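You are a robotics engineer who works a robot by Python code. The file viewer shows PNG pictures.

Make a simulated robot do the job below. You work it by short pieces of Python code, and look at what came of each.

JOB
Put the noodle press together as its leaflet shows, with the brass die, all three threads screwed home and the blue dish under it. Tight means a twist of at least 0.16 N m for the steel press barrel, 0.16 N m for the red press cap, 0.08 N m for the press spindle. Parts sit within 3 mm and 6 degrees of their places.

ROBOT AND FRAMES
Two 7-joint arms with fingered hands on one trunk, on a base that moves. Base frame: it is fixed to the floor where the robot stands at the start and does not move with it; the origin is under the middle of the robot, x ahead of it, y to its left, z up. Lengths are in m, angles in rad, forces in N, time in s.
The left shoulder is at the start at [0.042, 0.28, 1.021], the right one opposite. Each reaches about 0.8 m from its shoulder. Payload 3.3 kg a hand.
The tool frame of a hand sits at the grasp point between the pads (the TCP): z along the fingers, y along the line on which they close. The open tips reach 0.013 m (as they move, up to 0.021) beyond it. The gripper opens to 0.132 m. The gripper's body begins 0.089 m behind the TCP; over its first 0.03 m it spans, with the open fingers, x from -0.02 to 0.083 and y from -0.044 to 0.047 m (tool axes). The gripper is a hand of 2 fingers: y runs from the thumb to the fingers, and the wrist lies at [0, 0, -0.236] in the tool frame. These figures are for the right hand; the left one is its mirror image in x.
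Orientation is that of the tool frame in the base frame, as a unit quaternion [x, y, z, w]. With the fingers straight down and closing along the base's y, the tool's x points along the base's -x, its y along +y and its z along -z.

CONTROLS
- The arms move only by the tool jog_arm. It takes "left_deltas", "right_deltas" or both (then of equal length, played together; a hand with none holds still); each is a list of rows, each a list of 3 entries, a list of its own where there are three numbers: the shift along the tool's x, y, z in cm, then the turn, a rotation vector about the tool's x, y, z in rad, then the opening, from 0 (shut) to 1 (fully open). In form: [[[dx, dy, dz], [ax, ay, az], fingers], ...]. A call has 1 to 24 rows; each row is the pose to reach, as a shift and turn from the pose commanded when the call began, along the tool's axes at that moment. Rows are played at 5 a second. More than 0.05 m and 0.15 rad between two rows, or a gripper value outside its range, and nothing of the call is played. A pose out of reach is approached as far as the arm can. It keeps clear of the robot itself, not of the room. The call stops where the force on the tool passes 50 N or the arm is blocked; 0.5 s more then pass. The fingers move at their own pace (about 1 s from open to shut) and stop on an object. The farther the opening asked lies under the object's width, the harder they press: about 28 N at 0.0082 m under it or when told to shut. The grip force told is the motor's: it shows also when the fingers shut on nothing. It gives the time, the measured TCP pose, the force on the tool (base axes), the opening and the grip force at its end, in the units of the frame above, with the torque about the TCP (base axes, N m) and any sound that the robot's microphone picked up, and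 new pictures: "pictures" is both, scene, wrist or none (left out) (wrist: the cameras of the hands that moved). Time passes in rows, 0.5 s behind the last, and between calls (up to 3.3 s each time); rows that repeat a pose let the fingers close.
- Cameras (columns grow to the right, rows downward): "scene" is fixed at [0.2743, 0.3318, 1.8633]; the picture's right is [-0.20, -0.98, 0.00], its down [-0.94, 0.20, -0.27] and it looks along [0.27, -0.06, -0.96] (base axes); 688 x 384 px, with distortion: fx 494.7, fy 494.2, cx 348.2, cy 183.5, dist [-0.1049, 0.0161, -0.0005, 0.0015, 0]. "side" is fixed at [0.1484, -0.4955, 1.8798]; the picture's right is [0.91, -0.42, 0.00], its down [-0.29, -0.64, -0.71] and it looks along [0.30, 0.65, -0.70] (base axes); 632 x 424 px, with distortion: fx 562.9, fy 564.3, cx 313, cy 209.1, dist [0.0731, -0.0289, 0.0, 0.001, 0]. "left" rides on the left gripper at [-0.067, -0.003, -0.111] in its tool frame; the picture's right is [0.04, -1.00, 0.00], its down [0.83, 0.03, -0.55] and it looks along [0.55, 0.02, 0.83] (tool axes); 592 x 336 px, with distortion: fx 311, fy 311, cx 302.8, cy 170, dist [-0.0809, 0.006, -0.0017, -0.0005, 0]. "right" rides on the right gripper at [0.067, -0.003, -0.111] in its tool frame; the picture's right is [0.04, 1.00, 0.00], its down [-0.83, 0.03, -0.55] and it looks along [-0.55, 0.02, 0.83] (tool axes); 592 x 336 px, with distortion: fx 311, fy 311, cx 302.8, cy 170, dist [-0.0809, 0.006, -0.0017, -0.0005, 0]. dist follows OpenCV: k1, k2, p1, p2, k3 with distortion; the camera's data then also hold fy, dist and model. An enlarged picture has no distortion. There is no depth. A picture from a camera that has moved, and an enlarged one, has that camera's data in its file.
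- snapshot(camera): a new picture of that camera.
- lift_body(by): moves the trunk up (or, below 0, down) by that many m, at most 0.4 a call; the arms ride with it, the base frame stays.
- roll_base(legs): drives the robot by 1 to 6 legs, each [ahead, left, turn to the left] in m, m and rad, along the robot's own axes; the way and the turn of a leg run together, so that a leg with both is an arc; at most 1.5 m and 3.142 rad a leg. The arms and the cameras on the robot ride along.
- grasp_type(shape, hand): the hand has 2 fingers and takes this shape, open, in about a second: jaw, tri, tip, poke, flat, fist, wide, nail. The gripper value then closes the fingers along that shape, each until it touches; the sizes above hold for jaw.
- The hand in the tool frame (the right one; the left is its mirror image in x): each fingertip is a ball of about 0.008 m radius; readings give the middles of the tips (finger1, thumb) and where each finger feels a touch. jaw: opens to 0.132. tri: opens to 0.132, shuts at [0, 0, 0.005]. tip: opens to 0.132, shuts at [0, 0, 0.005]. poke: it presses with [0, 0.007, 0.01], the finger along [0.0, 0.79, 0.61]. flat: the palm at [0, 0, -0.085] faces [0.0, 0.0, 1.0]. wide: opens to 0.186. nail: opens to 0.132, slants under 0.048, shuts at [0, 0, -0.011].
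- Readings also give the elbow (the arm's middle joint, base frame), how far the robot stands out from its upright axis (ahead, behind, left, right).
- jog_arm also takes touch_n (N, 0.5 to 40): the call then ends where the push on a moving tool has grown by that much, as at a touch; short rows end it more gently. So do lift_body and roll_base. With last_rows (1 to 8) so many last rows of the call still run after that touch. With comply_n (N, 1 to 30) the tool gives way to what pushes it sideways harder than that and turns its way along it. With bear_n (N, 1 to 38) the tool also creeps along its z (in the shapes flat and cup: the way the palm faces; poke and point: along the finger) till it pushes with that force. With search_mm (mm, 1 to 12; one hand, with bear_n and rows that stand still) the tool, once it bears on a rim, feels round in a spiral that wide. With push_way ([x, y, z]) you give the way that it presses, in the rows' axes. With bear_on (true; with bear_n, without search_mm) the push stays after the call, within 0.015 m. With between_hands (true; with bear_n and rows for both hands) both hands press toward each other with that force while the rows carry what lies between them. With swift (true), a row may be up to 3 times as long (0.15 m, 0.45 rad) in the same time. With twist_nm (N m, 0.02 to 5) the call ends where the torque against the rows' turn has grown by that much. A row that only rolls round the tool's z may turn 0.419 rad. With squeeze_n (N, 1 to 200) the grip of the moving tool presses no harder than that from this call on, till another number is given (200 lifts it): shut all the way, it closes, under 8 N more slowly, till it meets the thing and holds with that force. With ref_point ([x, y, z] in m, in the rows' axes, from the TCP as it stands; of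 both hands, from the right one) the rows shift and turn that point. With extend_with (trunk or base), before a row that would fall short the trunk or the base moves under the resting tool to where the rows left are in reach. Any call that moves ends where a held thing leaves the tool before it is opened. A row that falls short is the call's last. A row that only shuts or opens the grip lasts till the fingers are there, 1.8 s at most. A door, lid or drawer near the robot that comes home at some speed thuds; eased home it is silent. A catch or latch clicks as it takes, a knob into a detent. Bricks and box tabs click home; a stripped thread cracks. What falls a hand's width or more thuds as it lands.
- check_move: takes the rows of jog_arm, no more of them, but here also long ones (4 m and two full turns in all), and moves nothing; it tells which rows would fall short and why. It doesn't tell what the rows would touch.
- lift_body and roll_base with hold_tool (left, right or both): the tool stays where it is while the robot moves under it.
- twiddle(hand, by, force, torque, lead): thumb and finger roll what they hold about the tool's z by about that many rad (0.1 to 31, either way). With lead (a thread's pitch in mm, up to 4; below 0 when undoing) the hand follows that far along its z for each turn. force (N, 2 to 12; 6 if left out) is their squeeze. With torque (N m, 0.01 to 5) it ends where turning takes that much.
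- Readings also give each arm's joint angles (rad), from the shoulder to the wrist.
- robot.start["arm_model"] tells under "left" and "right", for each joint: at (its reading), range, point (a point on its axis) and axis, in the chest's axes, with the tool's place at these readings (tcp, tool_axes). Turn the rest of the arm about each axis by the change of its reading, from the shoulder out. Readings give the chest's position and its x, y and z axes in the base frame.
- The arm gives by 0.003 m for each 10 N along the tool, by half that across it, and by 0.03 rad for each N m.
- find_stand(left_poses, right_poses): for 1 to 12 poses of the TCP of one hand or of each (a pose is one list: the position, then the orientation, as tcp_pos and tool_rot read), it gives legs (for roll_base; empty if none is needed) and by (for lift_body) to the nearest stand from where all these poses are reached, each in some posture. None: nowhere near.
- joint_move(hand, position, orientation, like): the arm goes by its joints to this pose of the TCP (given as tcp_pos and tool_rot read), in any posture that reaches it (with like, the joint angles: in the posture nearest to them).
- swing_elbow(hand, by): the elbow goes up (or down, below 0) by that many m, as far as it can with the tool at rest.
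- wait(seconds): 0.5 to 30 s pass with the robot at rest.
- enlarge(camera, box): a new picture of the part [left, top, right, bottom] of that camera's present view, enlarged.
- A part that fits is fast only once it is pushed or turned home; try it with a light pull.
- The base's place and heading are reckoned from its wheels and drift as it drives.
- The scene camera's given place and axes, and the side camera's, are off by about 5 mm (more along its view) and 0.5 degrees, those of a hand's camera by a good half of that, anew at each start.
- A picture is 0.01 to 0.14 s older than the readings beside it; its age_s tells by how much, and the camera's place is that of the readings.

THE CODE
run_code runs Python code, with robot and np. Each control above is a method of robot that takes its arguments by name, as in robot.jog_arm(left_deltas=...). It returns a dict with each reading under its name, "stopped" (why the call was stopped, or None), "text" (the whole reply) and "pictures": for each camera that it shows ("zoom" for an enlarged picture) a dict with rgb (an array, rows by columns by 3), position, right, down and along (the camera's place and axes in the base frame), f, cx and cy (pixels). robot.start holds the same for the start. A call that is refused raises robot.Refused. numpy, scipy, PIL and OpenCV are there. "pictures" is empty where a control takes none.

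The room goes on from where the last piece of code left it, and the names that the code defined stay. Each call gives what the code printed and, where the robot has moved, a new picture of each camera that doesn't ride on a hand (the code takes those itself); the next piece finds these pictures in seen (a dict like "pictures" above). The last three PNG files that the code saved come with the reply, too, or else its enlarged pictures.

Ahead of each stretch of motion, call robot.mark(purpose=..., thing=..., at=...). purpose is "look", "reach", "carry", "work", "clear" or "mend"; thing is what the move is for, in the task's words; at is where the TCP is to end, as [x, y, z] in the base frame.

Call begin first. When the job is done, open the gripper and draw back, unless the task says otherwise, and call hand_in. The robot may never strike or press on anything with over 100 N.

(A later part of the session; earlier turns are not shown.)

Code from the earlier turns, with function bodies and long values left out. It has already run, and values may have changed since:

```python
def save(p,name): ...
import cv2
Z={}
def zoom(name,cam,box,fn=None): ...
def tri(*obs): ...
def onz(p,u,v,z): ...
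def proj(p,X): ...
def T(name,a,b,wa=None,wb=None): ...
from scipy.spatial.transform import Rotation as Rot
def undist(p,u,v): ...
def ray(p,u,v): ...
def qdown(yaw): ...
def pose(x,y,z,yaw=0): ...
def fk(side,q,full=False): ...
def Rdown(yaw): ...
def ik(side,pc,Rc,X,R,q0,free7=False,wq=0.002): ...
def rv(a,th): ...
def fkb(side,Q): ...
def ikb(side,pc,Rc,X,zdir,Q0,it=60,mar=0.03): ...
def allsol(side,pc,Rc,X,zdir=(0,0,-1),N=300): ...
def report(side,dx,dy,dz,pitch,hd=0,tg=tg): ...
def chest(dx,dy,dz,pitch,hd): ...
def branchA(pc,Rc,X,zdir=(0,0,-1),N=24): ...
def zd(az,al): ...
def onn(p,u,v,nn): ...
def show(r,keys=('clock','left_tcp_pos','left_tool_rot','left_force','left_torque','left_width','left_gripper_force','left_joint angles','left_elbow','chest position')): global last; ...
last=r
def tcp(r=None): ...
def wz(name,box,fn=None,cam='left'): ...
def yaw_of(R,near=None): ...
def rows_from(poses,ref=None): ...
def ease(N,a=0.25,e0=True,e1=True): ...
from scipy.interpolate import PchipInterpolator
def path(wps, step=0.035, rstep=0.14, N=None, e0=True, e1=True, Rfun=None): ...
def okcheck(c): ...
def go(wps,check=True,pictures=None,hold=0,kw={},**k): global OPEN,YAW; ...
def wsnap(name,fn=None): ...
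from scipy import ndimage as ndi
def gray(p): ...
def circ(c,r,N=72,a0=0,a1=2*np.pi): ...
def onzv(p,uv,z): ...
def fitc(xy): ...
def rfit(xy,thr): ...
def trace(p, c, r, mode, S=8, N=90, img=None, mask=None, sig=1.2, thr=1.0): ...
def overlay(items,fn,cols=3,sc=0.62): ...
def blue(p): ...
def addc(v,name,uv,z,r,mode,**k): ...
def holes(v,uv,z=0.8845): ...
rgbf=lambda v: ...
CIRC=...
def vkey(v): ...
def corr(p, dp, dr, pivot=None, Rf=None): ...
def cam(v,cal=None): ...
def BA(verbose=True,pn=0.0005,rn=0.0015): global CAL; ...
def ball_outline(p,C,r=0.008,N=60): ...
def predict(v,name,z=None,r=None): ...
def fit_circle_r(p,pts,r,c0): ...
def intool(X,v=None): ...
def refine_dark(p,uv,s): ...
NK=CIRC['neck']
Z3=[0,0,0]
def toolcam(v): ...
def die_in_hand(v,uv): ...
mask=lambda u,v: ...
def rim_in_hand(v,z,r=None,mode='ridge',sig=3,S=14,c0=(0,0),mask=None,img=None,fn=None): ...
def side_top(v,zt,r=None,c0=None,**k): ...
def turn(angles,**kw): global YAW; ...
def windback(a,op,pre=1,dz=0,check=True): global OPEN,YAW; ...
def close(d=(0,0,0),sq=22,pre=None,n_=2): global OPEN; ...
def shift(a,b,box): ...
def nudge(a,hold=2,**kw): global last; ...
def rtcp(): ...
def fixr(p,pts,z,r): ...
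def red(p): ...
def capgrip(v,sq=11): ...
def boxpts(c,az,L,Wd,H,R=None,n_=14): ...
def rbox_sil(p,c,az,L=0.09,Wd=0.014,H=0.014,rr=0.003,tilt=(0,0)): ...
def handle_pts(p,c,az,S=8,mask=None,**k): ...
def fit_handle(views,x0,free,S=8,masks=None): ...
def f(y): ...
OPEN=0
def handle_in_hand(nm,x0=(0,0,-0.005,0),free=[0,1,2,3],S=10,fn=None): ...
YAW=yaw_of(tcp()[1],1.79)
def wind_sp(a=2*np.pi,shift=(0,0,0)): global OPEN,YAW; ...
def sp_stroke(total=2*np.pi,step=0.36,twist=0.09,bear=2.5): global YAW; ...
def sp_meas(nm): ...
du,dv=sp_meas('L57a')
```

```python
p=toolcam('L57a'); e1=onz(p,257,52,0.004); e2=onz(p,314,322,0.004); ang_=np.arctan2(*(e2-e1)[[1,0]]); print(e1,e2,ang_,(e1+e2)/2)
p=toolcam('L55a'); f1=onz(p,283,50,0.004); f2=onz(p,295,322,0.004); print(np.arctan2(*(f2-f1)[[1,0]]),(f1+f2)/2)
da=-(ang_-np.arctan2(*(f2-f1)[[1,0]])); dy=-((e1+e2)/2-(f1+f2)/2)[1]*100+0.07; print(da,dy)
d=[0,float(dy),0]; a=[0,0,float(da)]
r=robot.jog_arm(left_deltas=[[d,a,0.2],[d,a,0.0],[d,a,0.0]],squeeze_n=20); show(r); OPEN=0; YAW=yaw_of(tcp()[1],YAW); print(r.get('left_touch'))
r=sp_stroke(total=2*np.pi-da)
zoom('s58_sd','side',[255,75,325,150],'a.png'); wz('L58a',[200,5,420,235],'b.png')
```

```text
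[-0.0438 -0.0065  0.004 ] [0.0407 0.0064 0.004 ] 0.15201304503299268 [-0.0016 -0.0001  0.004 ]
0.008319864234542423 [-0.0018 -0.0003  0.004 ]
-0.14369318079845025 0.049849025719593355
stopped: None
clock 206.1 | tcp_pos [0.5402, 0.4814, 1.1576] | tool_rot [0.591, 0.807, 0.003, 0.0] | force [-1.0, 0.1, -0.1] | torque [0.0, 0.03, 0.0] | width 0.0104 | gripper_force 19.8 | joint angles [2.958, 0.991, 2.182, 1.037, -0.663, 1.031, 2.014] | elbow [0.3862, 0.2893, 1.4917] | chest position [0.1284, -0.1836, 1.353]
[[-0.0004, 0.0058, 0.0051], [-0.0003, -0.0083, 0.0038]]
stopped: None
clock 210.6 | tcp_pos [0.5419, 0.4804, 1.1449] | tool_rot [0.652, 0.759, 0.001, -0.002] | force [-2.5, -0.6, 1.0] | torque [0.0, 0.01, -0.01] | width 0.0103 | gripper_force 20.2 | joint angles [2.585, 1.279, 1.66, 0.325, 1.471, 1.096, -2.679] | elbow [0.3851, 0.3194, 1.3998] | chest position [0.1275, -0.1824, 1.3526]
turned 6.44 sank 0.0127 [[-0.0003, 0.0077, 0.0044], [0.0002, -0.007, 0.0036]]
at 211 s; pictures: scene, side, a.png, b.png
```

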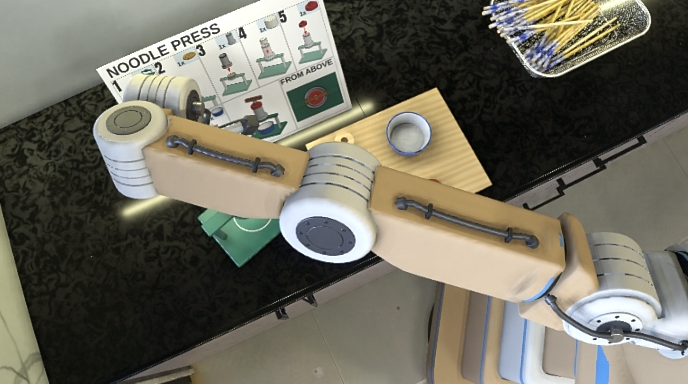

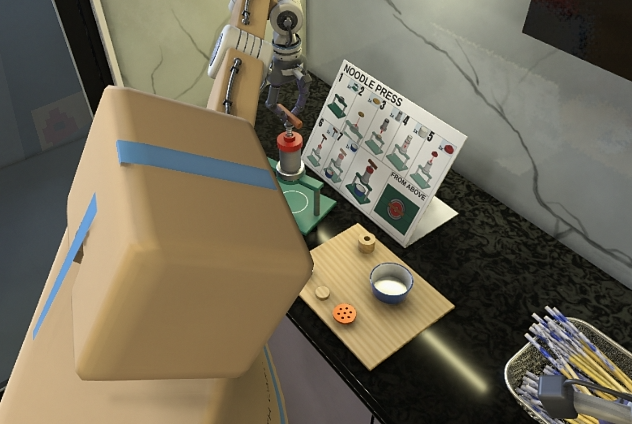

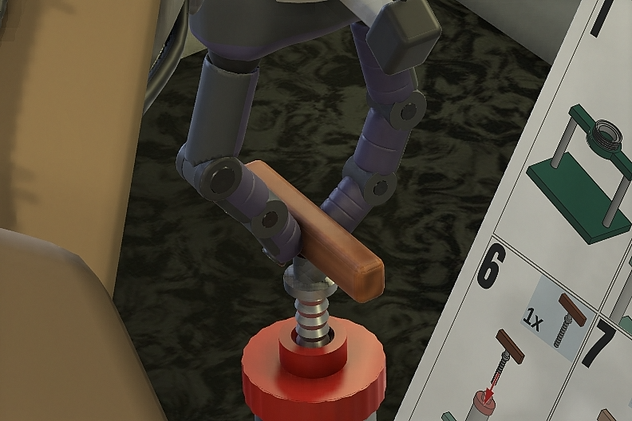

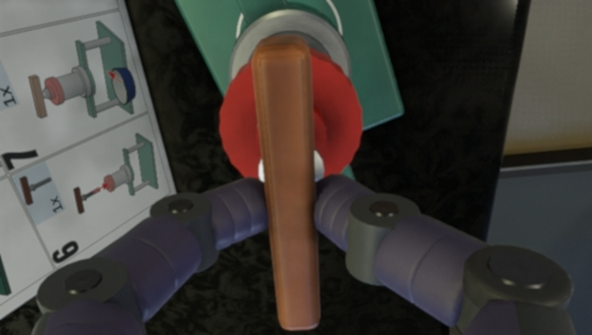

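```python
def wind_sp(a=2*np.pi,shift=(0,0,0)):
    global OPEN,YAW
    N=int(np.ceil(a/0.41)); sh=[float(x) for x in shift]
    rows=[[Z3,Z3,0.85]]+[[sh,[0,0,-float(a*(i+1)/N)],0.85] for i in range(N)]+[[sh,[0,0,-float(a)],0.85],[sh,[0,0,-float(a)],0.3]]
    c=robot.check_move(left_deltas=rows)
    if not okcheck(c): print(c['text']); raise RuntimeError('reach')
    r=robot.jog_arm(left_deltas=rows); show(r); OPEN=0.3; YAW=yaw_of(tcp()[1],YAW+a); print('yaw',YAW,tcp()[1][:2,2]); return r
r=wind_sp(shift=(0,0,-0.08))
du,dv=sp_meas('L59a'); save(Z['L59a'],'c.png')
assert abs(du)<9 and abs(dv)<10
r=close((0,np.clip(0.07-du*0.02,-0.1,0.12),0),sq=20,n_=2)
r=sp_stroke()
zoom('s60_sd','side',[255,85,325,160],'a.png'); wz('L60a',[200,5,420,235],'b.png')
```

```text
stopped: None
clock 217.9 | tcp_pos [0.5422, 0.4804, 1.1452] | tool_rot [0.648, 0.762, 0.003, -0.003] | force [0.1, 0.0, 0.7] | torque [-0.01, 0.06, -0.02] | width 0.0387 | gripper_force 0.2 | joint angles [2.962, 1.033, 2.244, 1.014, -0.777, 0.983, 1.789] | elbow [0.3865, 0.2948, 1.4784] | chest position [0.1296, -0.1826, 1.3518]
yaw 4.873743030514727 [-0.0007  0.0085]
L59a far end shift px 4 0 0.99
stopped: None
clock 219.9 | tcp_pos [0.5422, 0.4804, 1.1445] | tool_rot [0.648, 0.762, 0.002, -0.004] | force [0.1, -0.2, 0.7] | torque [-0.01, -0.01, 0.03] | width 0.0106 | gripper_force 20.1 | joint angles [2.965, 1.035, 2.244, 1.016, -0.777, 0.979, 1.791] | elbow [0.3865, 0.2948, 1.4784] | chest position [0.1297, -0.1824, 1.3517]
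touch [[0.0009, 0.0059, 0.0053], [0.0003, -0.0075, 0.0039]] mean None
stopped: None
clock 224.2 | tcp_pos [0.5415, 0.4818, 1.1319] | tool_rot [0.65, 0.76, 0.0, -0.002] | force [-2.2, -0.6, 1.8] | torque [-0.04, 0.0, 0.03] | width 0.0104 | gripper_force 19.7 | joint angles [2.478, 1.271, 1.628, 0.346, 1.48, 0.96, -2.679] | elbow [0.3956, 0.317, 1.3975] | chest position [0.127, -0.1832, 1.3536]
turned 6.29 sank 0.0126 [[0.0005, 0.0059, 0.0057], [-0.0004, -0.0074, 0.0044]]
at 224 s; pictures: scene, side, c.png, a.png, b.png
```

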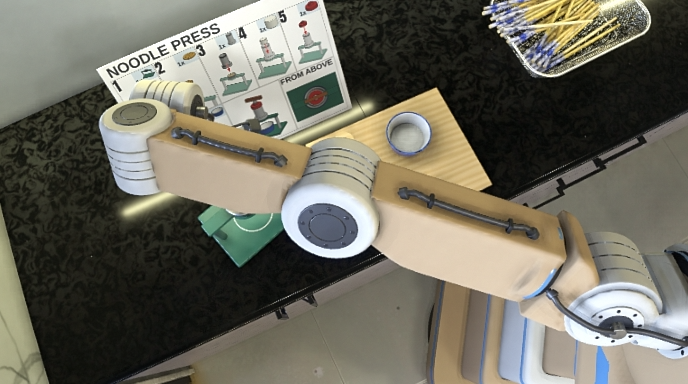

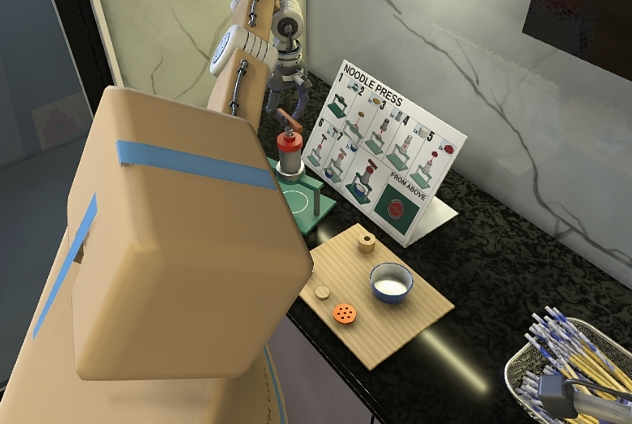

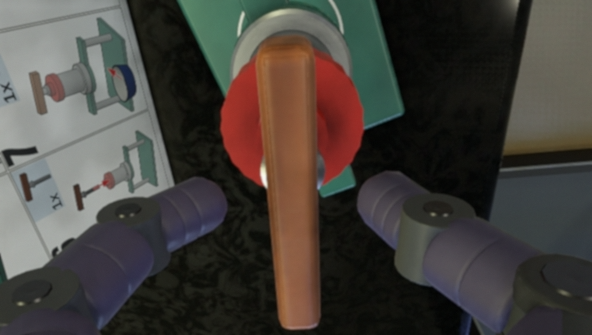

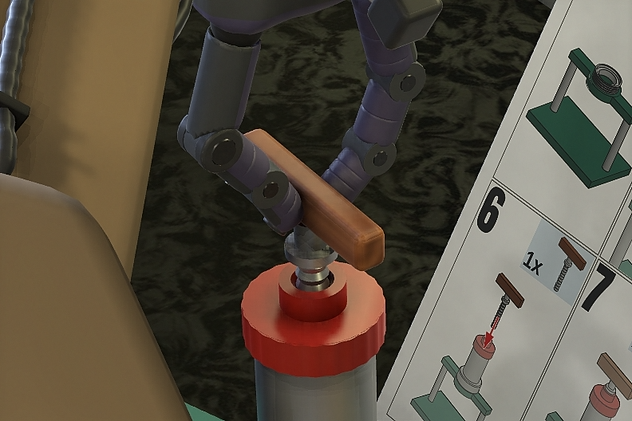

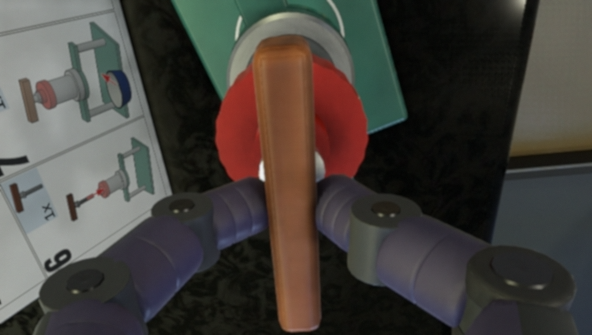

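```python
p=zoom('s60b_sd','side',[276,118,304,146],'a.png'); p=cam('s60b_sd')
overlay([(p,[proj(p,circ([NK[0],NK[1],z],rr,50)) for z,rr in ((1.0903,0.014),(1.0903+0.012,0.011))])],'b.png',cols=1,sc=1.2)
print([l for l in last['text'].split('\n') if 'allow' in l])
```

```text
["left joints allow a turn about the tool's z of: [0.175, -6.283]"]
at 224 s; pictures: a.png, b.png
```

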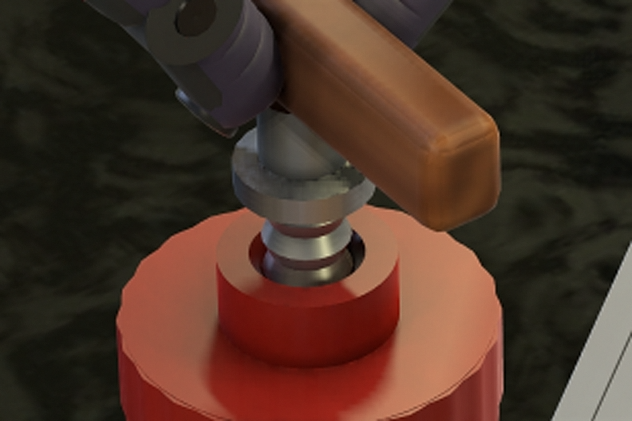

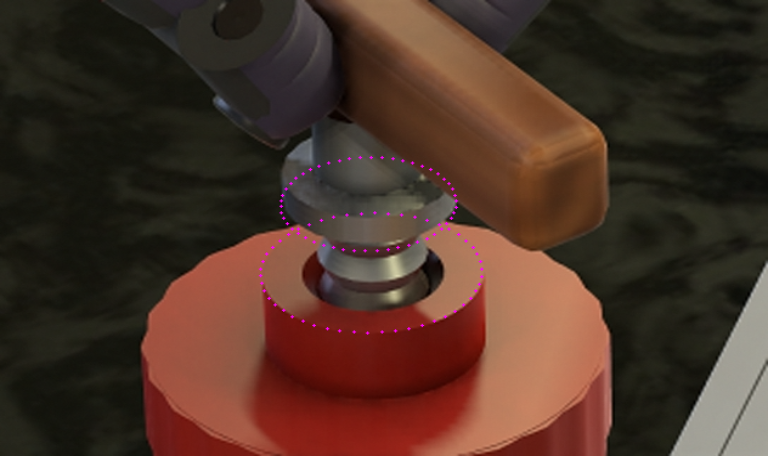

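```python
r=wind_sp(a=np.pi,shift=(0,0,-0.08))
du,dv=sp_meas('L61a'); save(Z['L61a'],'c.png')
assert abs(du)<14 and abs(dv)<12
r=close((0,np.clip(0.07-du*0.02,-0.12,0.12),0),sq=20,n_=2)
r=sp_stroke(total=np.pi)
r=wind_sp(shift=(0,0,-0.08))
du,dv=sp_meas('L62a'); save(Z['L62a'],'b.png')
zoom('s62_sd','side',[276,118,304,146],'a.png')
```

```text
stopped: None
clock 229.7 | tcp_pos [0.5417, 0.4814, 1.132] | tool_rot [0.761, -0.649, -0.001, -0.001] | force [0.4, -0.1, 0.2] | torque [0.01, 0.0, 0.0] | width 0.0322 | gripper_force 0.0 | joint angles [2.716, 0.948, 1.833, 1.11, 0.394, 0.993, -0.529] | elbow [0.4073, 0.2763, 1.4847] | chest position [0.1285, -0.1832, 1.3529]
yaw 1.7293290275748563 [-0.0002  0.0028]
L61a far end shift px 0 2 0.80
stopped: None
clock 231.7 | tcp_pos [0.5416, 0.4812, 1.1321] | tool_rot [0.761, -0.649, -0.002, 0.0] | force [0.3, -0.1, -0.7] | torque [0.0, 0.02, -0.01] | width 0.0107 | gripper_force 19.5 | joint angles [2.714, 0.948, 1.834, 1.112, 0.394, 0.991, -0.529] | elbow [0.4073, 0.2763, 1.4847] | chest position [0.1287, -0.183, 1.3529]
touch [[0.0004, 0.0087, 0.0049], [0.0, -0.0057, 0.0037]] mean None
stopped: None
clock 234.3 | tcp_pos [0.54, 0.4812, 1.1259] | tool_rot [0.649, 0.761, 0.001, -0.003] | force [-2.2, -2.2, 1.7] | torque [0.01, 0.01, 0.04] | width 0.0101 | gripper_force 19.8 | joint angles [2.389, 1.237, 1.587, 0.408, 1.473, 0.829, -2.712] | elbow [0.4004, 0.3143, 1.4029] | chest position [0.1279, -0.1834, 1.3533]
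turned 3.14 sank 0.0062 [[-0.0003, 0.0075, 0.0043], [0.0001, -0.0067, 0.0039]]
stopped: None
clock 241.7 | tcp_pos [0.5391, 0.4813, 1.1263] | tool_rot [0.648, 0.762, 0.003, -0.002] | force [-0.4, -0.7, -0.2] | torque [0.01, -0.01, -0.01] | width 0.0393 | gripper_force 0.0 | joint angles [2.944, 1.028, 2.157, 1.084, -0.557, 0.963, 1.953] | elbow [0.3883, 0.2917, 1.4756] | chest position [0.1287, -0.1833, 1.3515]
yaw 4.873746999507915 [0.0008 0.0072]
L62a far end shift px 3 2 0.95
at 242 s; pictures: scene, side, c.png, b.png, a.png
```

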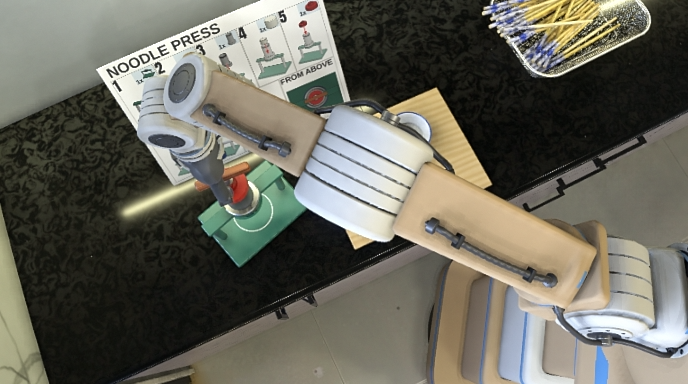

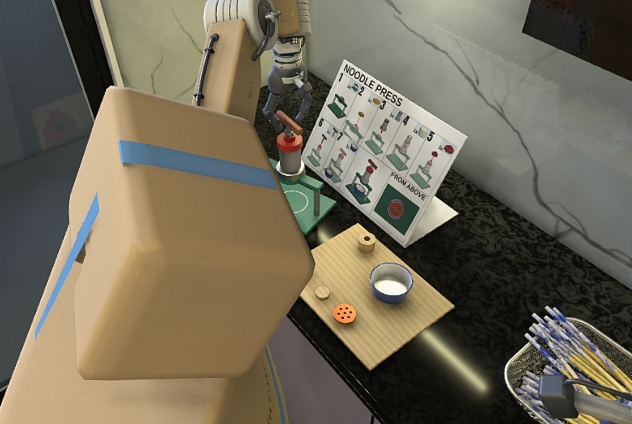

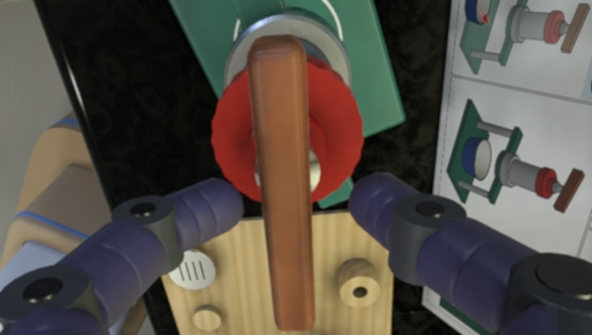

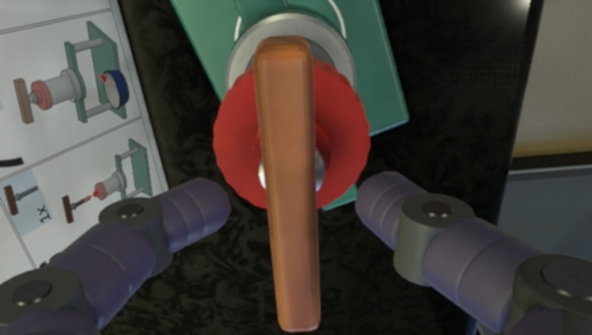

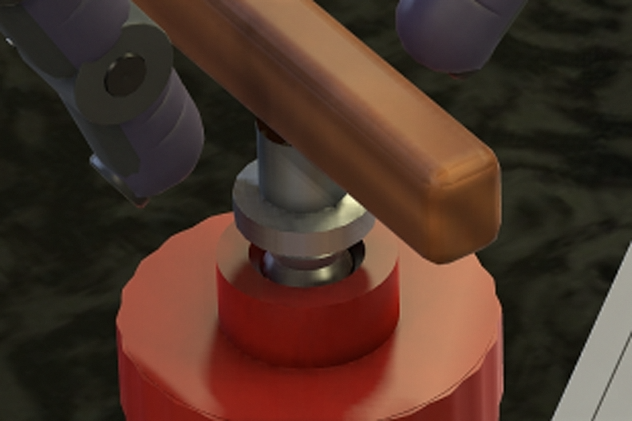

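```python
r=close((0,0.02,-0.03),sq=26,n_=2)
ang=np.cumsum([0.15,0.25]+[0.33]*7+[0.2]+[0.12]*14)
rows=[[[0,0,float(1.1*min(a,3.3)/2/np.pi)],[0,0,float(a)],0.0] for a in ang]
y0=YAW; r=robot.jog_arm(left_deltas=rows,bear_n=2.5,twist_nm=0.1); show(r); YAW=yaw_of(tcp()[1],r['left_joint angles'][6]+1.95); print('turned',y0-YAW,r.get('left_touch'),r['left_fingertips'])
zoom('s63_sd','side',[276,118,304,146],'a.png'); wz('L63a',[200,5,420,235],'b.png'); print(r['text'][-260:])
```

```text
stopped: None
clock 243.8 | tcp_pos [0.5394, 0.481, 1.1259] | tool_rot [0.648, 0.762, 0.002, -0.001] | force [-0.5, 0.5, -0.6] | torque [0.01, 0.0, 0.05] | width 0.01 | gripper_force 26.2 | joint angles [2.944, 1.026, 2.159, 1.087, -0.557, 0.962, 1.955] | elbow [0.3883, 0.2917, 1.4756] | chest position [0.1288, -0.183, 1.3515]
touch [[-0.0004, 0.0055, 0.0053], [0.0002, -0.0079, 0.004]] mean None
stopped: stopped in row 15 (left hand): the torque grew by the amount asked; the commanded pose is now the measured one
clock 247.4 | tcp_pos [0.541, 0.4809, 1.1206] | tool_rot [-0.674, 0.738, 0.002, -0.002] | force [-2.0, -0.3, 1.0] | torque [0.0, 0.01, -0.01] | width 0.0097 | gripper_force 25.9 | joint angles [2.527, 1.012, 1.714, 0.969, 0.881, 0.913, -0.417] | elbow [0.4228, 0.2788, 1.4564] | chest position [0.1287, -0.1835, 1.3515]
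turned 3.3935395037142295 [[-0.0005, 0.0075, 0.0056], [-0.0003, -0.0076, 0.0042]] [[0.0004, 0.0109, 0.0044], [-0.0011, -0.0133, 0.0039]]

chest position: [0.1287, -0.1835, 1.3515]
chest axes: [[0.9244, -0.3813, -0.0053], [0.3813, 0.9245, -0.0024], [0.0058, 0.0002, 1.0]]
stops so far: 1
stopped in row 15 (left hand): the torque grew by the amount asked; the commanded pose is now the measured one
at 247 s; pictures: scene, side, a.png, b.png
```

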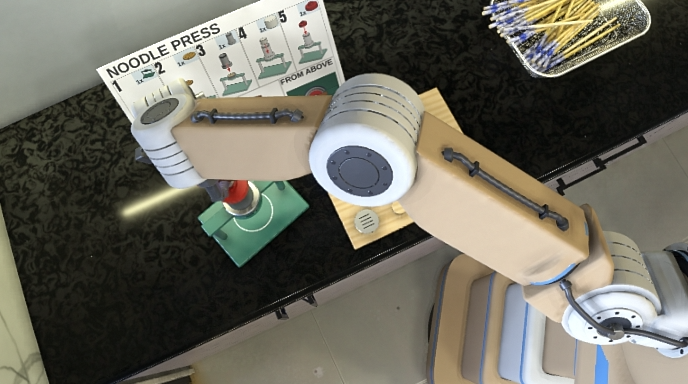

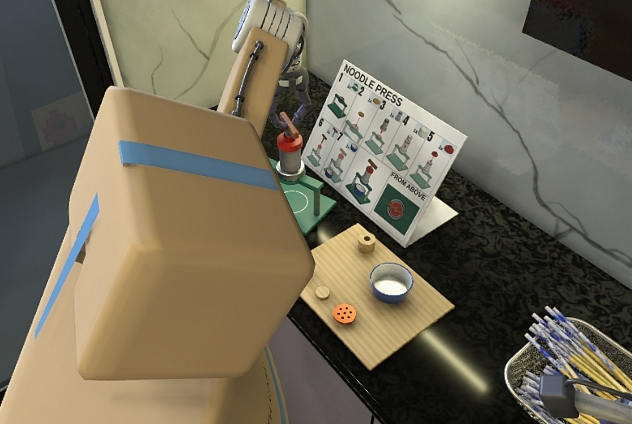

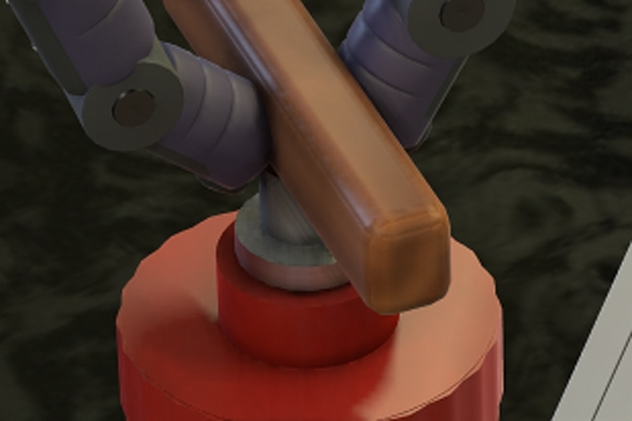

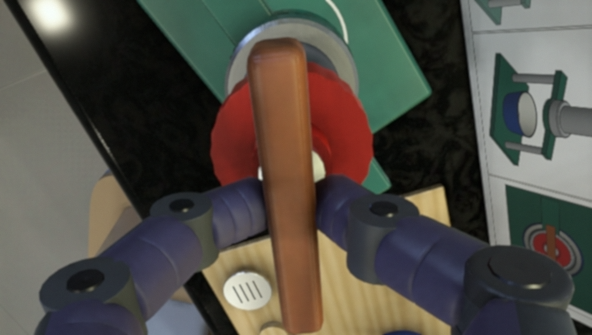

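```python
r=robot.jog_arm(left_deltas=[[Z3,[0,0,a],0.0] for a in (0.05,0.1,0.12,0.12)]); show(r); print(r.get('left_mean force'),r.get('left_touch'))
zoom('s64_sd','side',[276,118,304,146],'a.png'); wz('L64a',[200,5,420,235],'b.png'); print('handle end shift px',shift('s63_sd','s64_sd',(340,180,470,330)))
```

```text
stopped: None
clock 248.3 | tcp_pos [0.541, 0.481, 1.1206] | tool_rot [-0.63, 0.777, 0.001, -0.002] | force [-1.6, -0.2, 0.4] | torque [-0.04, 0.01, 0.14] | width 0.0097 | gripper_force 26.0 | joint angles [2.513, 1.021, 1.702, 0.946, 0.93, 0.904, -0.499] | elbow [0.4217, 0.2771, 1.4533] | chest position [0.1284, -0.1832, 1.3515]
None [[-0.0007, 0.0068, 0.0053], [0.0005, -0.0081, 0.0041]]
handle end shift px [-18.13   5.62]
at 248 s; pictures: scene, side, a.png, b.png
```

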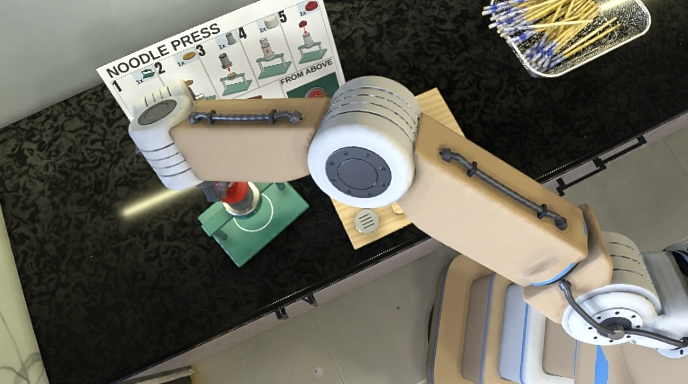

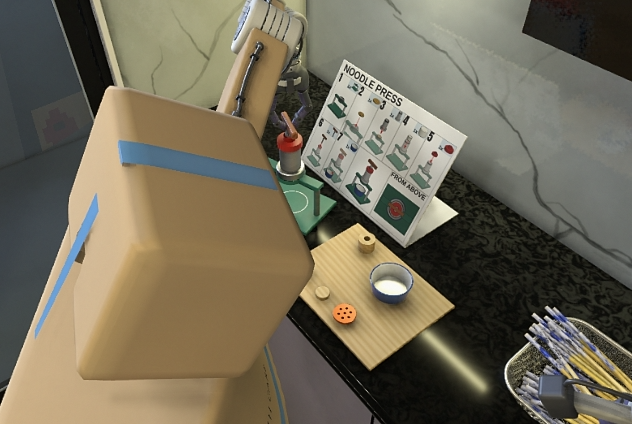

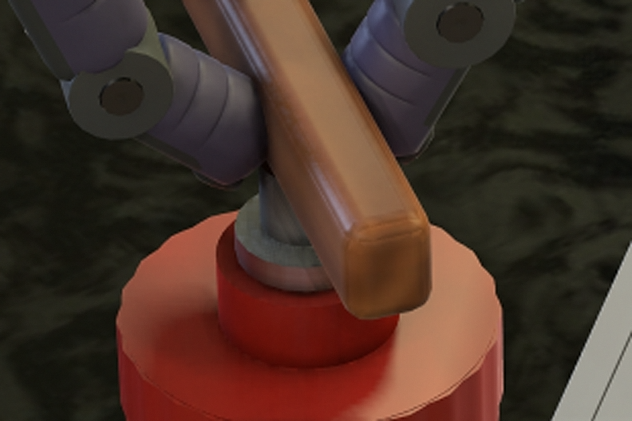

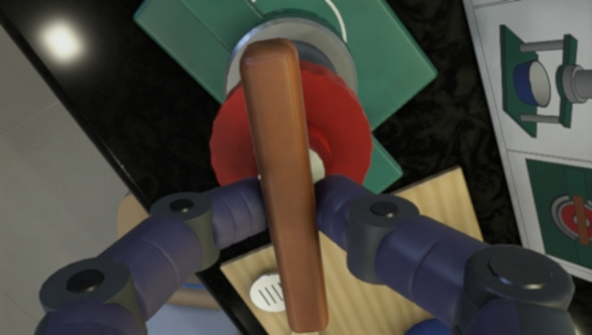

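```python
for i in range(2):
    r=robot.wait(seconds=0.5); last=r; print(r['left_torque'],r['left_force'])
zoom('s65_sd','side',[276,118,304,146]); print('handle end shift px',shift('s64_sd','s65_sd',(320,180,450,330)))
```

```text
[0.02, 0.03, 0.13] [-2.2, -0.6, 0.1]
[0.0, 0.05, 0.15] [-2.8, -0.8, 0.1]
handle end shift px [ 0.43 -0.07]
at 249 s; pictures: scene, side, 360_zoom.png
```

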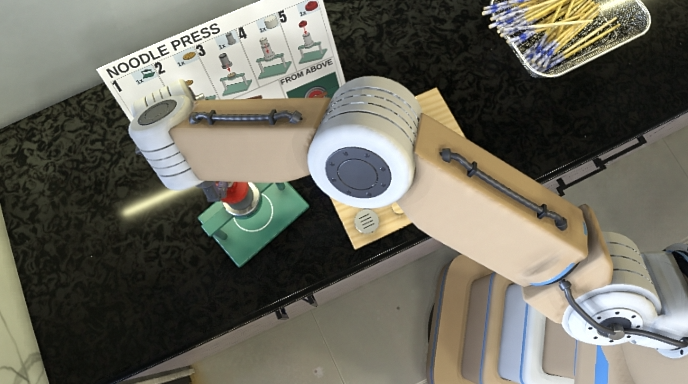

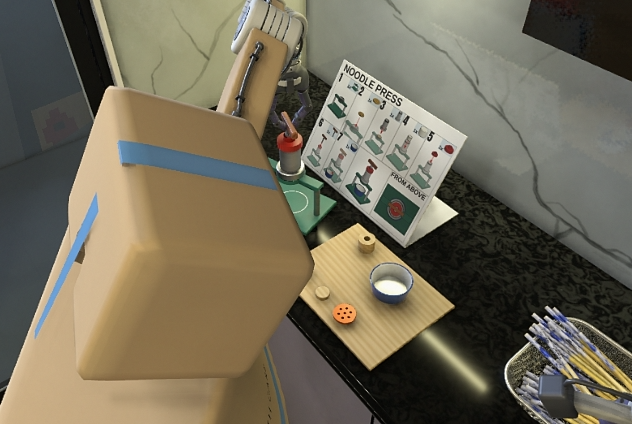

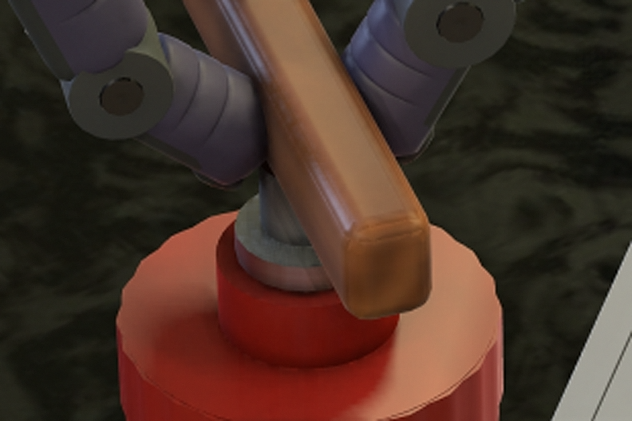

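```python
def onx(p,u,v,x):
    o,d=ray(p,u,v); return (o+d*(x-o[0])/d[0])*[1e3,-1e3,-1e3]
p=toolcam('L2')
for nm,uv in [('f distal',(259,315)),('f mid',(168,440)),('t distal',(950,294)),('t mid',(1075,415)),('f distal edge',(216,325)),('t distal edge',(1003,300)),('f mid edge',(104,465)),('t mid edge',(1156,450))]: print(nm,onx(p,uv[0]/2,uv[1]/2,-0.011))
a,b=cam('st_sc'),cam('st_sd')
zb=CIRC['ring'][2]
pl=onz(b,173,198,zb); pr_=onz(b,390,304,zb); print('posts side',pl,pr_,(pl+pr_)/2,np.linalg.norm(pl-pr_),np.degrees(np.arctan2(*(pl-pr_)[[1,0]])))
print('posts scene',onz(a,242,271,zb),onz(a,434,106,zb))
print('post dia',27*((pr_-b['position'])@b['along'])/b['f'])
print('base corners',onz(a,385,16,zb),onz(a,524,166,zb),onz(a,293,371,zb),onz(a,155,206,zb))
DS=CIRC['dish']; p=cam('dish_sd'); q=cam('L3e')
its=[(pp,[proj(pp,circ([DS[0],DS[1],z],rr,70)) for z,rr in ((DS[2]-0.001,0.047),(0.8695,0.041))]) for pp in (p,cam('dish_sc'),q)]
SA=np.arctan2(*(pl-pr_)[[1,0]])-np.pi/2; print('stand depth azimuth',SA)
p=cam('st_sd'); its.append((p,[proj(p,boxpts(np.array([NK[0],NK[1],0.9725]),SA+np.pi/2,0.18,0.024,0.012))]+[proj(p,circ([x[0],x[1],zb],0.008,30)) for x in(pl,pr_)]))
overlay(its,'a.png',cols=2,sc=1.1)
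```

```text
f distal [-11.      61.0871 -21.7863]
f mid [-11.      58.6777 -53.4299]
t distal [-11.     -56.7964 -21.4202]
t mid [-11.     -59.2137 -52.9169]
f distal edge [-11.      67.5187 -24.6739]
t distal edge [-11.     -64.898  -23.8316]
f mid edge [-11.      64.9239 -58.1327]
t mid edge [-11.     -65.5993 -59.9281]
posts side [0.5013 0.5489 0.8762] [0.58   0.4135 0.8762] [0.5406 0.4812 0.8762] 0.15657962322724256 120.16784576606622
posts scene [0.5004 0.5473 0.8762] [0.5787 0.4132 0.8762]
post dia 0.015371537163089288
base corners [0.6448 0.4333 0.8762] [0.5282 0.365  0.8762] [0.4332 0.526  0.8762] [0.5526 0.5944 0.8762]
stand depth azimuth 0.5265282368516866
at 249 s; pictures: a.png
```

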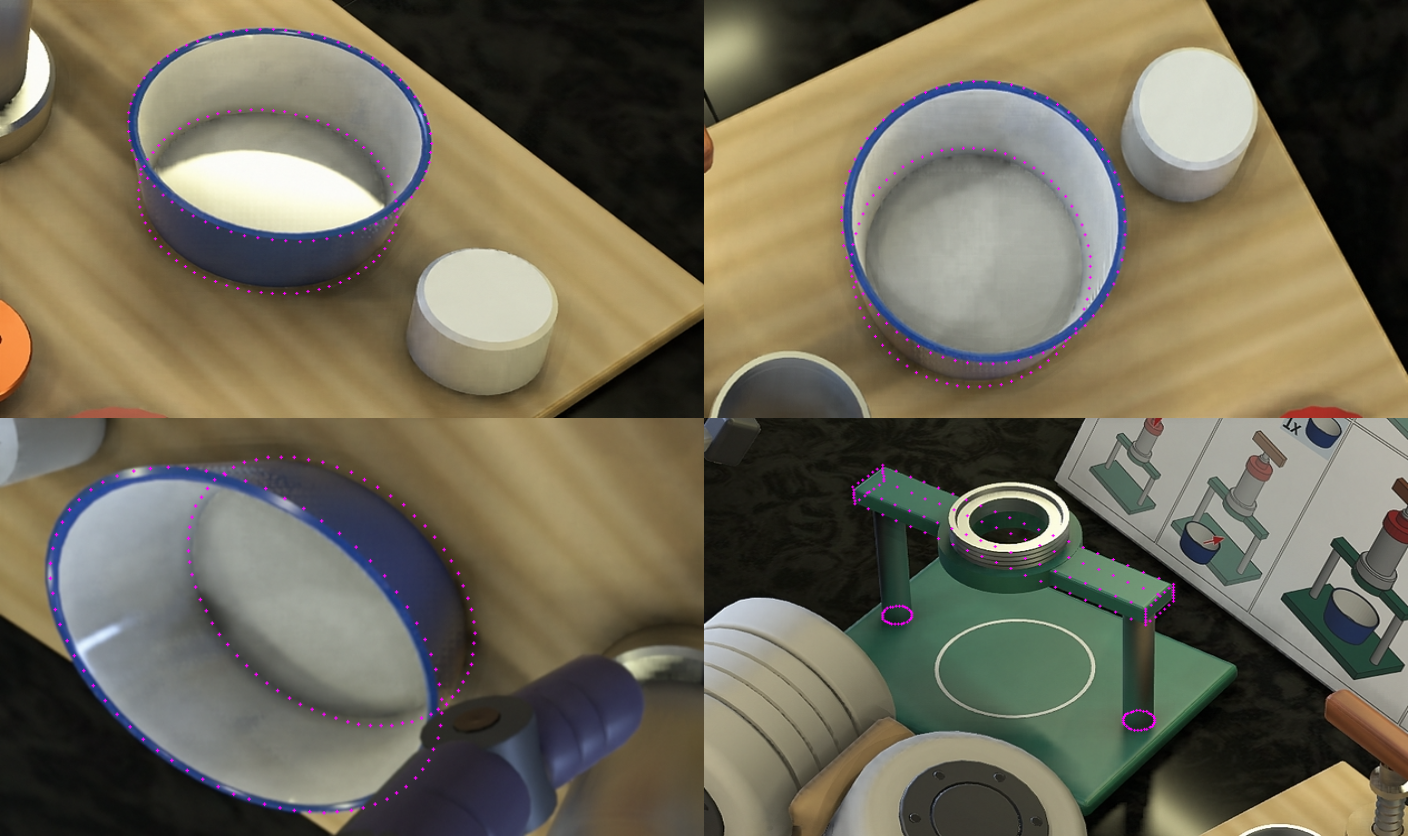

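```python
def Rsl(az,al): return (Rot.from_euler('z',az)*Rot.from_euler('y',-al)).as_matrix()@Rdown(np.pi)
def slpose(ball,az,al,o): R=Rsl(az,al); return (np.array(ball)-R[:,2]*0.005,R,o)
def slpath(wps,start=None,step=0.035,rmax=0.146,N=None):
    # wps: (x,y,z,az,al,opening) of the fingertips' middle
    A=np.array(([start] if start is not None else [])+[list(w) for w in wps],float)
    L=np.maximum(np.linalg.norm(np.diff(A[:,:3],axis=0),axis=1)/step,np.linalg.norm(np.diff(A[:,3:5],axis=0),axis=1)/0.14)+1e-3
    u=np.r_[0,np.cumsum(L)]; f=PchipInterpolator(u,A) if len(A)>2 else (lambda x:A[0]+np.outer(x/u[-1],A[1]-A[0]))
    n_=N or max(2,int(np.ceil(u[-1])))
    while True:
        B=f(ease(n_)*u[-1]); ps=[slpose(b[:3],b[3],b[4],b[5]) for b in np.vstack([A[:1],B])]
        dp=max(np.linalg.norm(p[0]-q[0]) for p,q in zip(ps,ps[1:])); dr=max(Rot.from_matrix(p[1].T@q[1]).magnitude() for p,q in zip(ps,ps[1:]))
        if N or (dp<=min(0.048,step*1.35) and dr<=rmax): break
        n_+=1
    return ps[1:],B
def slstate(az_near):
    p,R=tcp(); az=np.arctan2(-R[0,1]*-1,-R[1,1]); az=az_near+((az-az_near+np.pi)%(2*np.pi)-np.pi)
    f_=np.array([np.cos(az),np.sin(az),0]); al=np.arctan2(R[:,2]@f_,-R[2,2]); return [*(p+R[:,2]*0.005),az,al,OPEN]
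YAW=yaw_of(tcp()[1],1.36); st=slstate(YAW-np.pi); print(st,YAW-np.pi)
fd=np.array([np.cos(SA),np.sin(SA),0]); RG=np.array([NK[0],NK[1],0.8762+0.028]); DP=np.array([DS[0],DS[1],0.869+0.028])
for al in (0.785,0.73):
  for az in (-1.0,-0.7,-0.45,-0.2,0.0,0.25):
    w1=[(NK[0],NK[1],1.15,st[3],0,0.4),(0.57,0.33,1.12,(st[3]+az)/2,0.3,0.8),(*(DP+[0,0,0.06]-0.03*np.array([np.cos(az),np.sin(az),0])),az,al,0.85),(*DP,az,al,0.8)]
    w2=[(*(DP+[0,0,0.05]),az,al,0),(0.52,0.27,0.96,(az+SA)/2,al,0),(*(RG-fd*0.13+[0,0,0.02]),SA,al,0),(*(RG+[0,0,0.005]),SA,al,0)]
    p1,_=slpath(w1,st,N=12); p2,_=slpath(w2,w1[-1],N=12)
    print(al,az,robot.check_move(left_deltas=rows_from(p1+p2))['text'].split('\n')[0][:230])
```

```text
[np.float64(0.5409781599289748), np.float64(0.4809951555479485), np.float64(1.1156000500459924), np.float64(-1.7777397780174111), np.float64(0.0018457279033927084), 0.0] -1.7777322553539514
0.785 -1.0 every row is in reach
0.785 -0.7 every row is in reach
0.785 -0.45 every row is in reach
0.785 -0.2 every row is in reach
0.785 0.0 every row is in reach
0.785 0.25 left hand would fall short: row 10, 11, 12, 13, 14, 15, 16 (row 10: the arm can't take that pose from this posture; short by 0.044 m and 0.07 rad; another posture of the arm reaches the last pose; with extend_with the robot looks 
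0.73 -1.0 every row is in reach
0.73 -0.7 every row is in reach
0.73 -0.45 every row is in reach
0.73 -0.2 every row is in reach
0.73 0.0 every row is in reach
0.73 0.25 left hand would fall short: row 10, 11 (row 10: joint 3 at its end (1 is at the shoulder); short by 0.03 m and 0.052 rad; another posture of the arm reaches the last pose; with extend_with the robot looks for a place from which th
at 249 s; pictures: scene, side
```

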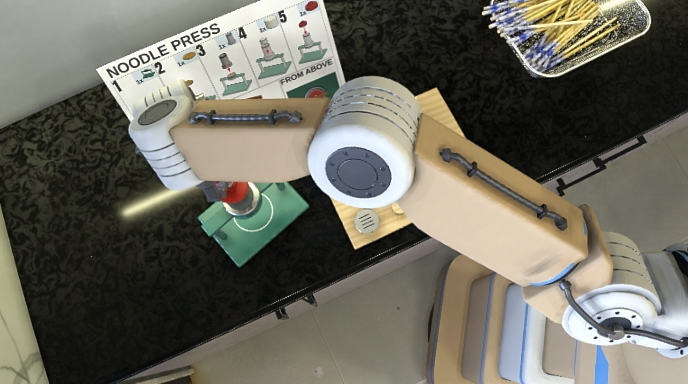

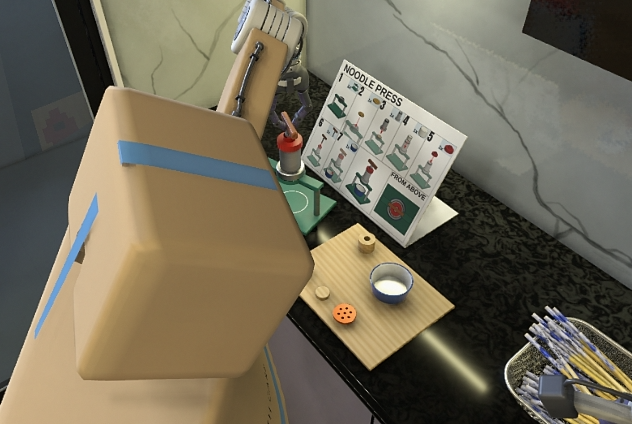

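```python
def hand_spheres(o):
    w=o*0.066+0.008; S_=[]
    for sg in (1,-1):
        J=[(0,sg*w,0.005),(0,sg*(0.6*w+0.027),-0.02),(0,sg*(0.35*w+0.041),-0.052),(0,sg*0.035,-0.092)]
        for a_,b_ in zip(J,J[1:]):
            for t_ in np.linspace(0,1,6): S_.append([*(np.array(a_)*(1-t_)+np.array(b_)*t_),0.008 if (a_ is J[0] and t_<0.5) else 0.012])
    for y in np.linspace(-0.025,0.025,3): S_+= [[0,y,-0.107,0.022]]
    S_+=[[0,0,-0.14,0.04],[0,0,-0.18,0.048],[0,0,-0.236,0.07],[-0.067,0,-0.105,0.022],[-0.045,0,-0.12,0.018]]
    return np.array(S_)
def dcyl(P_,c,r,z0,z1):
    dr=np.linalg.norm(P_[:,:2]-np.array(c[:2]),axis=1)-r; dz=np.maximum(z0-P_[:,2],P_[:,2]-z1)
    return np.where((dr>0)&(dz>0),np.hypot(dr,dz),np.maximum(dr,dz))
def dbox(P_,c,az,h):
    q=np.abs((P_-np.array(c))@Rot.from_euler('z',az).as_matrix())-np.array(h); return np.linalg.norm(np.maximum(q,0),axis=1)+np.minimum(q.max(1),0)
OB={'postL':lambda P_:dcyl(P_,pl,0.008,0.87,0.97),'postR':lambda P_:dcyl(P_,pr_,0.008,0.87,0.97),'boss':lambda P_:dcyl(P_,NK,0.036,0.9665,0.995),'barrel':lambda P_:dcyl(P_,NK,0.03,0.99,1.11),
 'handle':lambda P_:dbox(P_,[NK[0],NK[1],1.1165],1.43,[0.046,0.008,0.01]),'bridge':lambda P_:dbox(P_,[NK[0],NK[1],0.9725],SA,[0.012,0.09,0.006]),'base':lambda P_:dbox(P_,[NK[0],NK[1],0.868],SA,[0.069,0.094,0.0082]),
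 'holder':lambda P_:dcyl(P_,(0.6414,0.2655),0.02,0.86,0.902),'orange':lambda P_:dcyl(P_,(0.505,0.113),0.025,0.86,0.885),'steel':lambda P_:dcyl(P_,(0.473,0.259),0.025,0.86,0.885),'board':lambda P_:P_[:,2]-0.869}
def clear(ps,dish=False,wid=None):
    m={k:9 for k in OB}
    for p,R,o in ps:
        S_=hand_spheres(wid if wid is not None else o); P_=p+S_[:,:3]@R.T; rad=S_[:,3]
        if dish:
            c=p+R[:,2]*0.005; D_=np.vstack([circ(c+[0,0,0.012],0.047,24),circ(c-[0,0,0.028],0.0385,24)]); P_=np.vstack([P_,D_]); rad=np.r_[rad,np.zeros(48)]
        for k,f in OB.items(): m[k]=min(m[k],(f(P_)-rad).min())
    return {k:round(v*1e3) for k,v in m.items() if v<0.05}
az,al=-0.3,0.785; fa=np.array([np.cos(az),np.sin(az),0])
st[5]=0.4
w1=[(NK[0],NK[1],1.142,st[3],0,0.4),(0.546,0.455,1.155,st[3]+0.12,0.03,0.45),(0.575,0.31,1.11,-1.0,0.35,0.8),(*(DP+[0,0,0.055]-0.03*fa),az,al,0.85),(*(DP+[0,0,0.02]-0.012*fa),az,al,0.85),(*DP,az,al,0.8)]
p1,_=slpath(w1,st,step=0.034); print(len(p1),clear(p1[2:]))
w2=[(*(DP+[0,0,0.03]),az,al,0),(0.565,0.20,0.955,-0.05,al,0),(0.47,0.32,0.945,0.35,al,0),(*(RG-fd*0.135+[0,0,0.018]),SA,al,0),(*(RG-fd*0.06+[0,0,0.01]),SA,al,0),(*(RG+[0,0,0.007]),SA,al,0)]
p2,_=slpath(w2,w1[-1],step=0.03); print(len(p2),clear(p2[2:],dish=True,wid=0.645))
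print('at place',clear([slpose(RG,SA,al,0.645)]),'opened',clear([slpose(RG,SA,al,0.73)]))
print(robot.check_move(left_deltas=rows_from(p1))['text'])
```

```text
21 {'barrel': 34, 'handle': 26, 'holder': 38, 'orange': 31, 'board': 20}
20 {'postL': 7, 'postR': 6, 'boss': 21, 'barrel': 27, 'bridge': 19, 'base': 7, 'holder': 50, 'steel': 32, 'board': 14}
at place {'postL': 7, 'postR': 6, 'boss': 21, 'barrel': 28, 'bridge': 24, 'base': 20, 'board': 27} opened {'postL': 3, 'postR': 2, 'boss': 21, 'barrel': 28, 'bridge': 24, 'base': 20, 'board': 27}
every row is in reach
left fingertips at the last pose, as now bent (base frame): [[0.623, 0.123, 0.894], [0.63, 0.146, 0.895]]
at 249 s; pictures: scene, side
```

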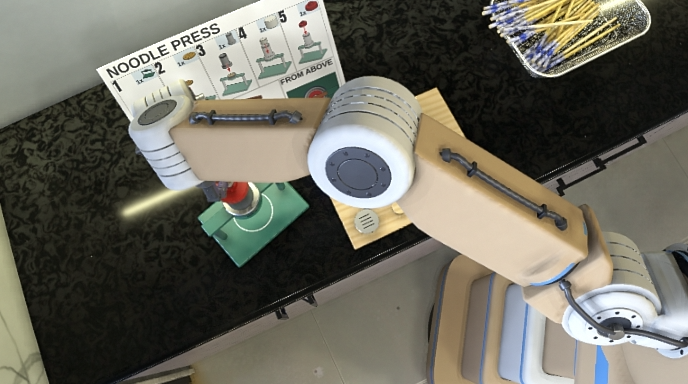

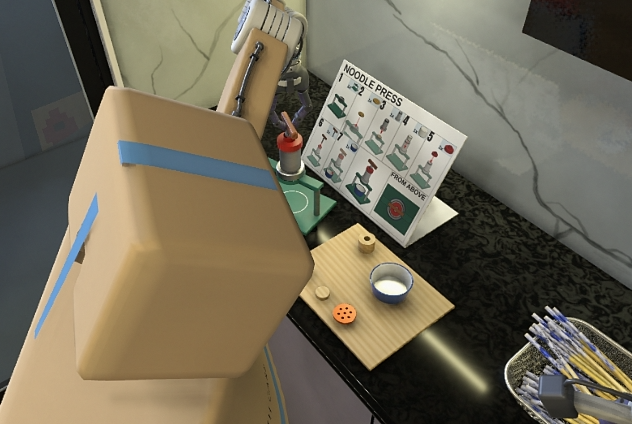

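```python
robot.mark(purpose='clear',thing='press spindle',at=[float(NK[0]),float(NK[1]),1.15])
r=robot.jog_arm(left_deltas=[[Z3,Z3,0.35]]); show(r); OPEN=0.35
zoom('s66_sd','side',[276,118,304,146]); print('handle end shift px',shift('s65_sd','s66_sd',(320,180,450,330)))
def slgo(wps,az_near,kw={},dish=False,wid=None,skip=2,**k):
    global OPEN
    st=slstate(az_near); ps,B=slpath(wps,st,**k); assert len(ps)<=24,len(ps)
    print('rows',len(ps),clear(ps[min(skip,len(ps)-1):],dish=dish,wid=wid)); rows=rows_from(ps)
    c=robot.check_move(left_deltas=rows)
    if not okcheck(c): print(c['text']); raise RuntimeError('reach')
    r=robot.jog_arm(left_deltas=rows,**kw); show(r); OPEN=float(B[-1,5]); print('state',np.array(slstate(B[-1,3])),'y axis z %.4f'%tcp()[1][2,1]); return r
robot.mark(purpose='reach',thing='blue dish',at=[float(x) for x in slpose(DP,az,al,0)[0]])
st=slstate(-1.78)
r=slgo([(NK[0],NK[1],1.142,st[3],0,0.4),(0.546,0.455,1.155,st[3]+0.12,0.03,0.45),(0.575,0.31,1.11,-1.0,0.35,0.8),(*(DP+[0,0,0.045]-0.025*fa),az,al,0.85)],-1.78,step=0.034)
wsnap('L67','a.png'); wz('L67a',[150,10,460,220],'b.png')
```

```text
stopped: None
clock 250.5 | tcp_pos [0.5415, 0.4817, 1.119] | tool_rot [-0.627, 0.779, 0.0, -0.001] | force [-0.3, -0.2, -0.5] | torque [0.01, -0.01, 0.0] | width 0.0471 | gripper_force 0.0 | joint angles [2.515, 1.023, 1.7, 0.946, 0.93, 0.902, -0.503] | elbow [0.4217, 0.2771, 1.4533] | chest position [0.1288, -0.1833, 1.3515]
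handle end shift px [0.32 0.07]
rows 18 {'barrel': 36, 'handle': 25}
stopped: None
clock 255.1 | tcp_pos [0.6003, 0.1409, 0.9443] | tool_rot [0.915, -0.138, 0.377, 0.054] | force [-0.5, -0.3, -0.3] | torque [-0.01, -0.01, -0.01] | width 0.1113 | gripper_force 0.1 | joint angles [2.553, 1.585, 2.539, 2.094, 0.478, -0.552, -0.185] | elbow [0.3687, 0.3329, 1.3265] | chest position [0.1297, -0.1836, 1.3521]
state [ 0.6037  0.1399  0.9407 -0.2972  0.7809  0.85  ] y axis z -0.0052
at 255 s; pictures: scene, side, a.png, b.png
```

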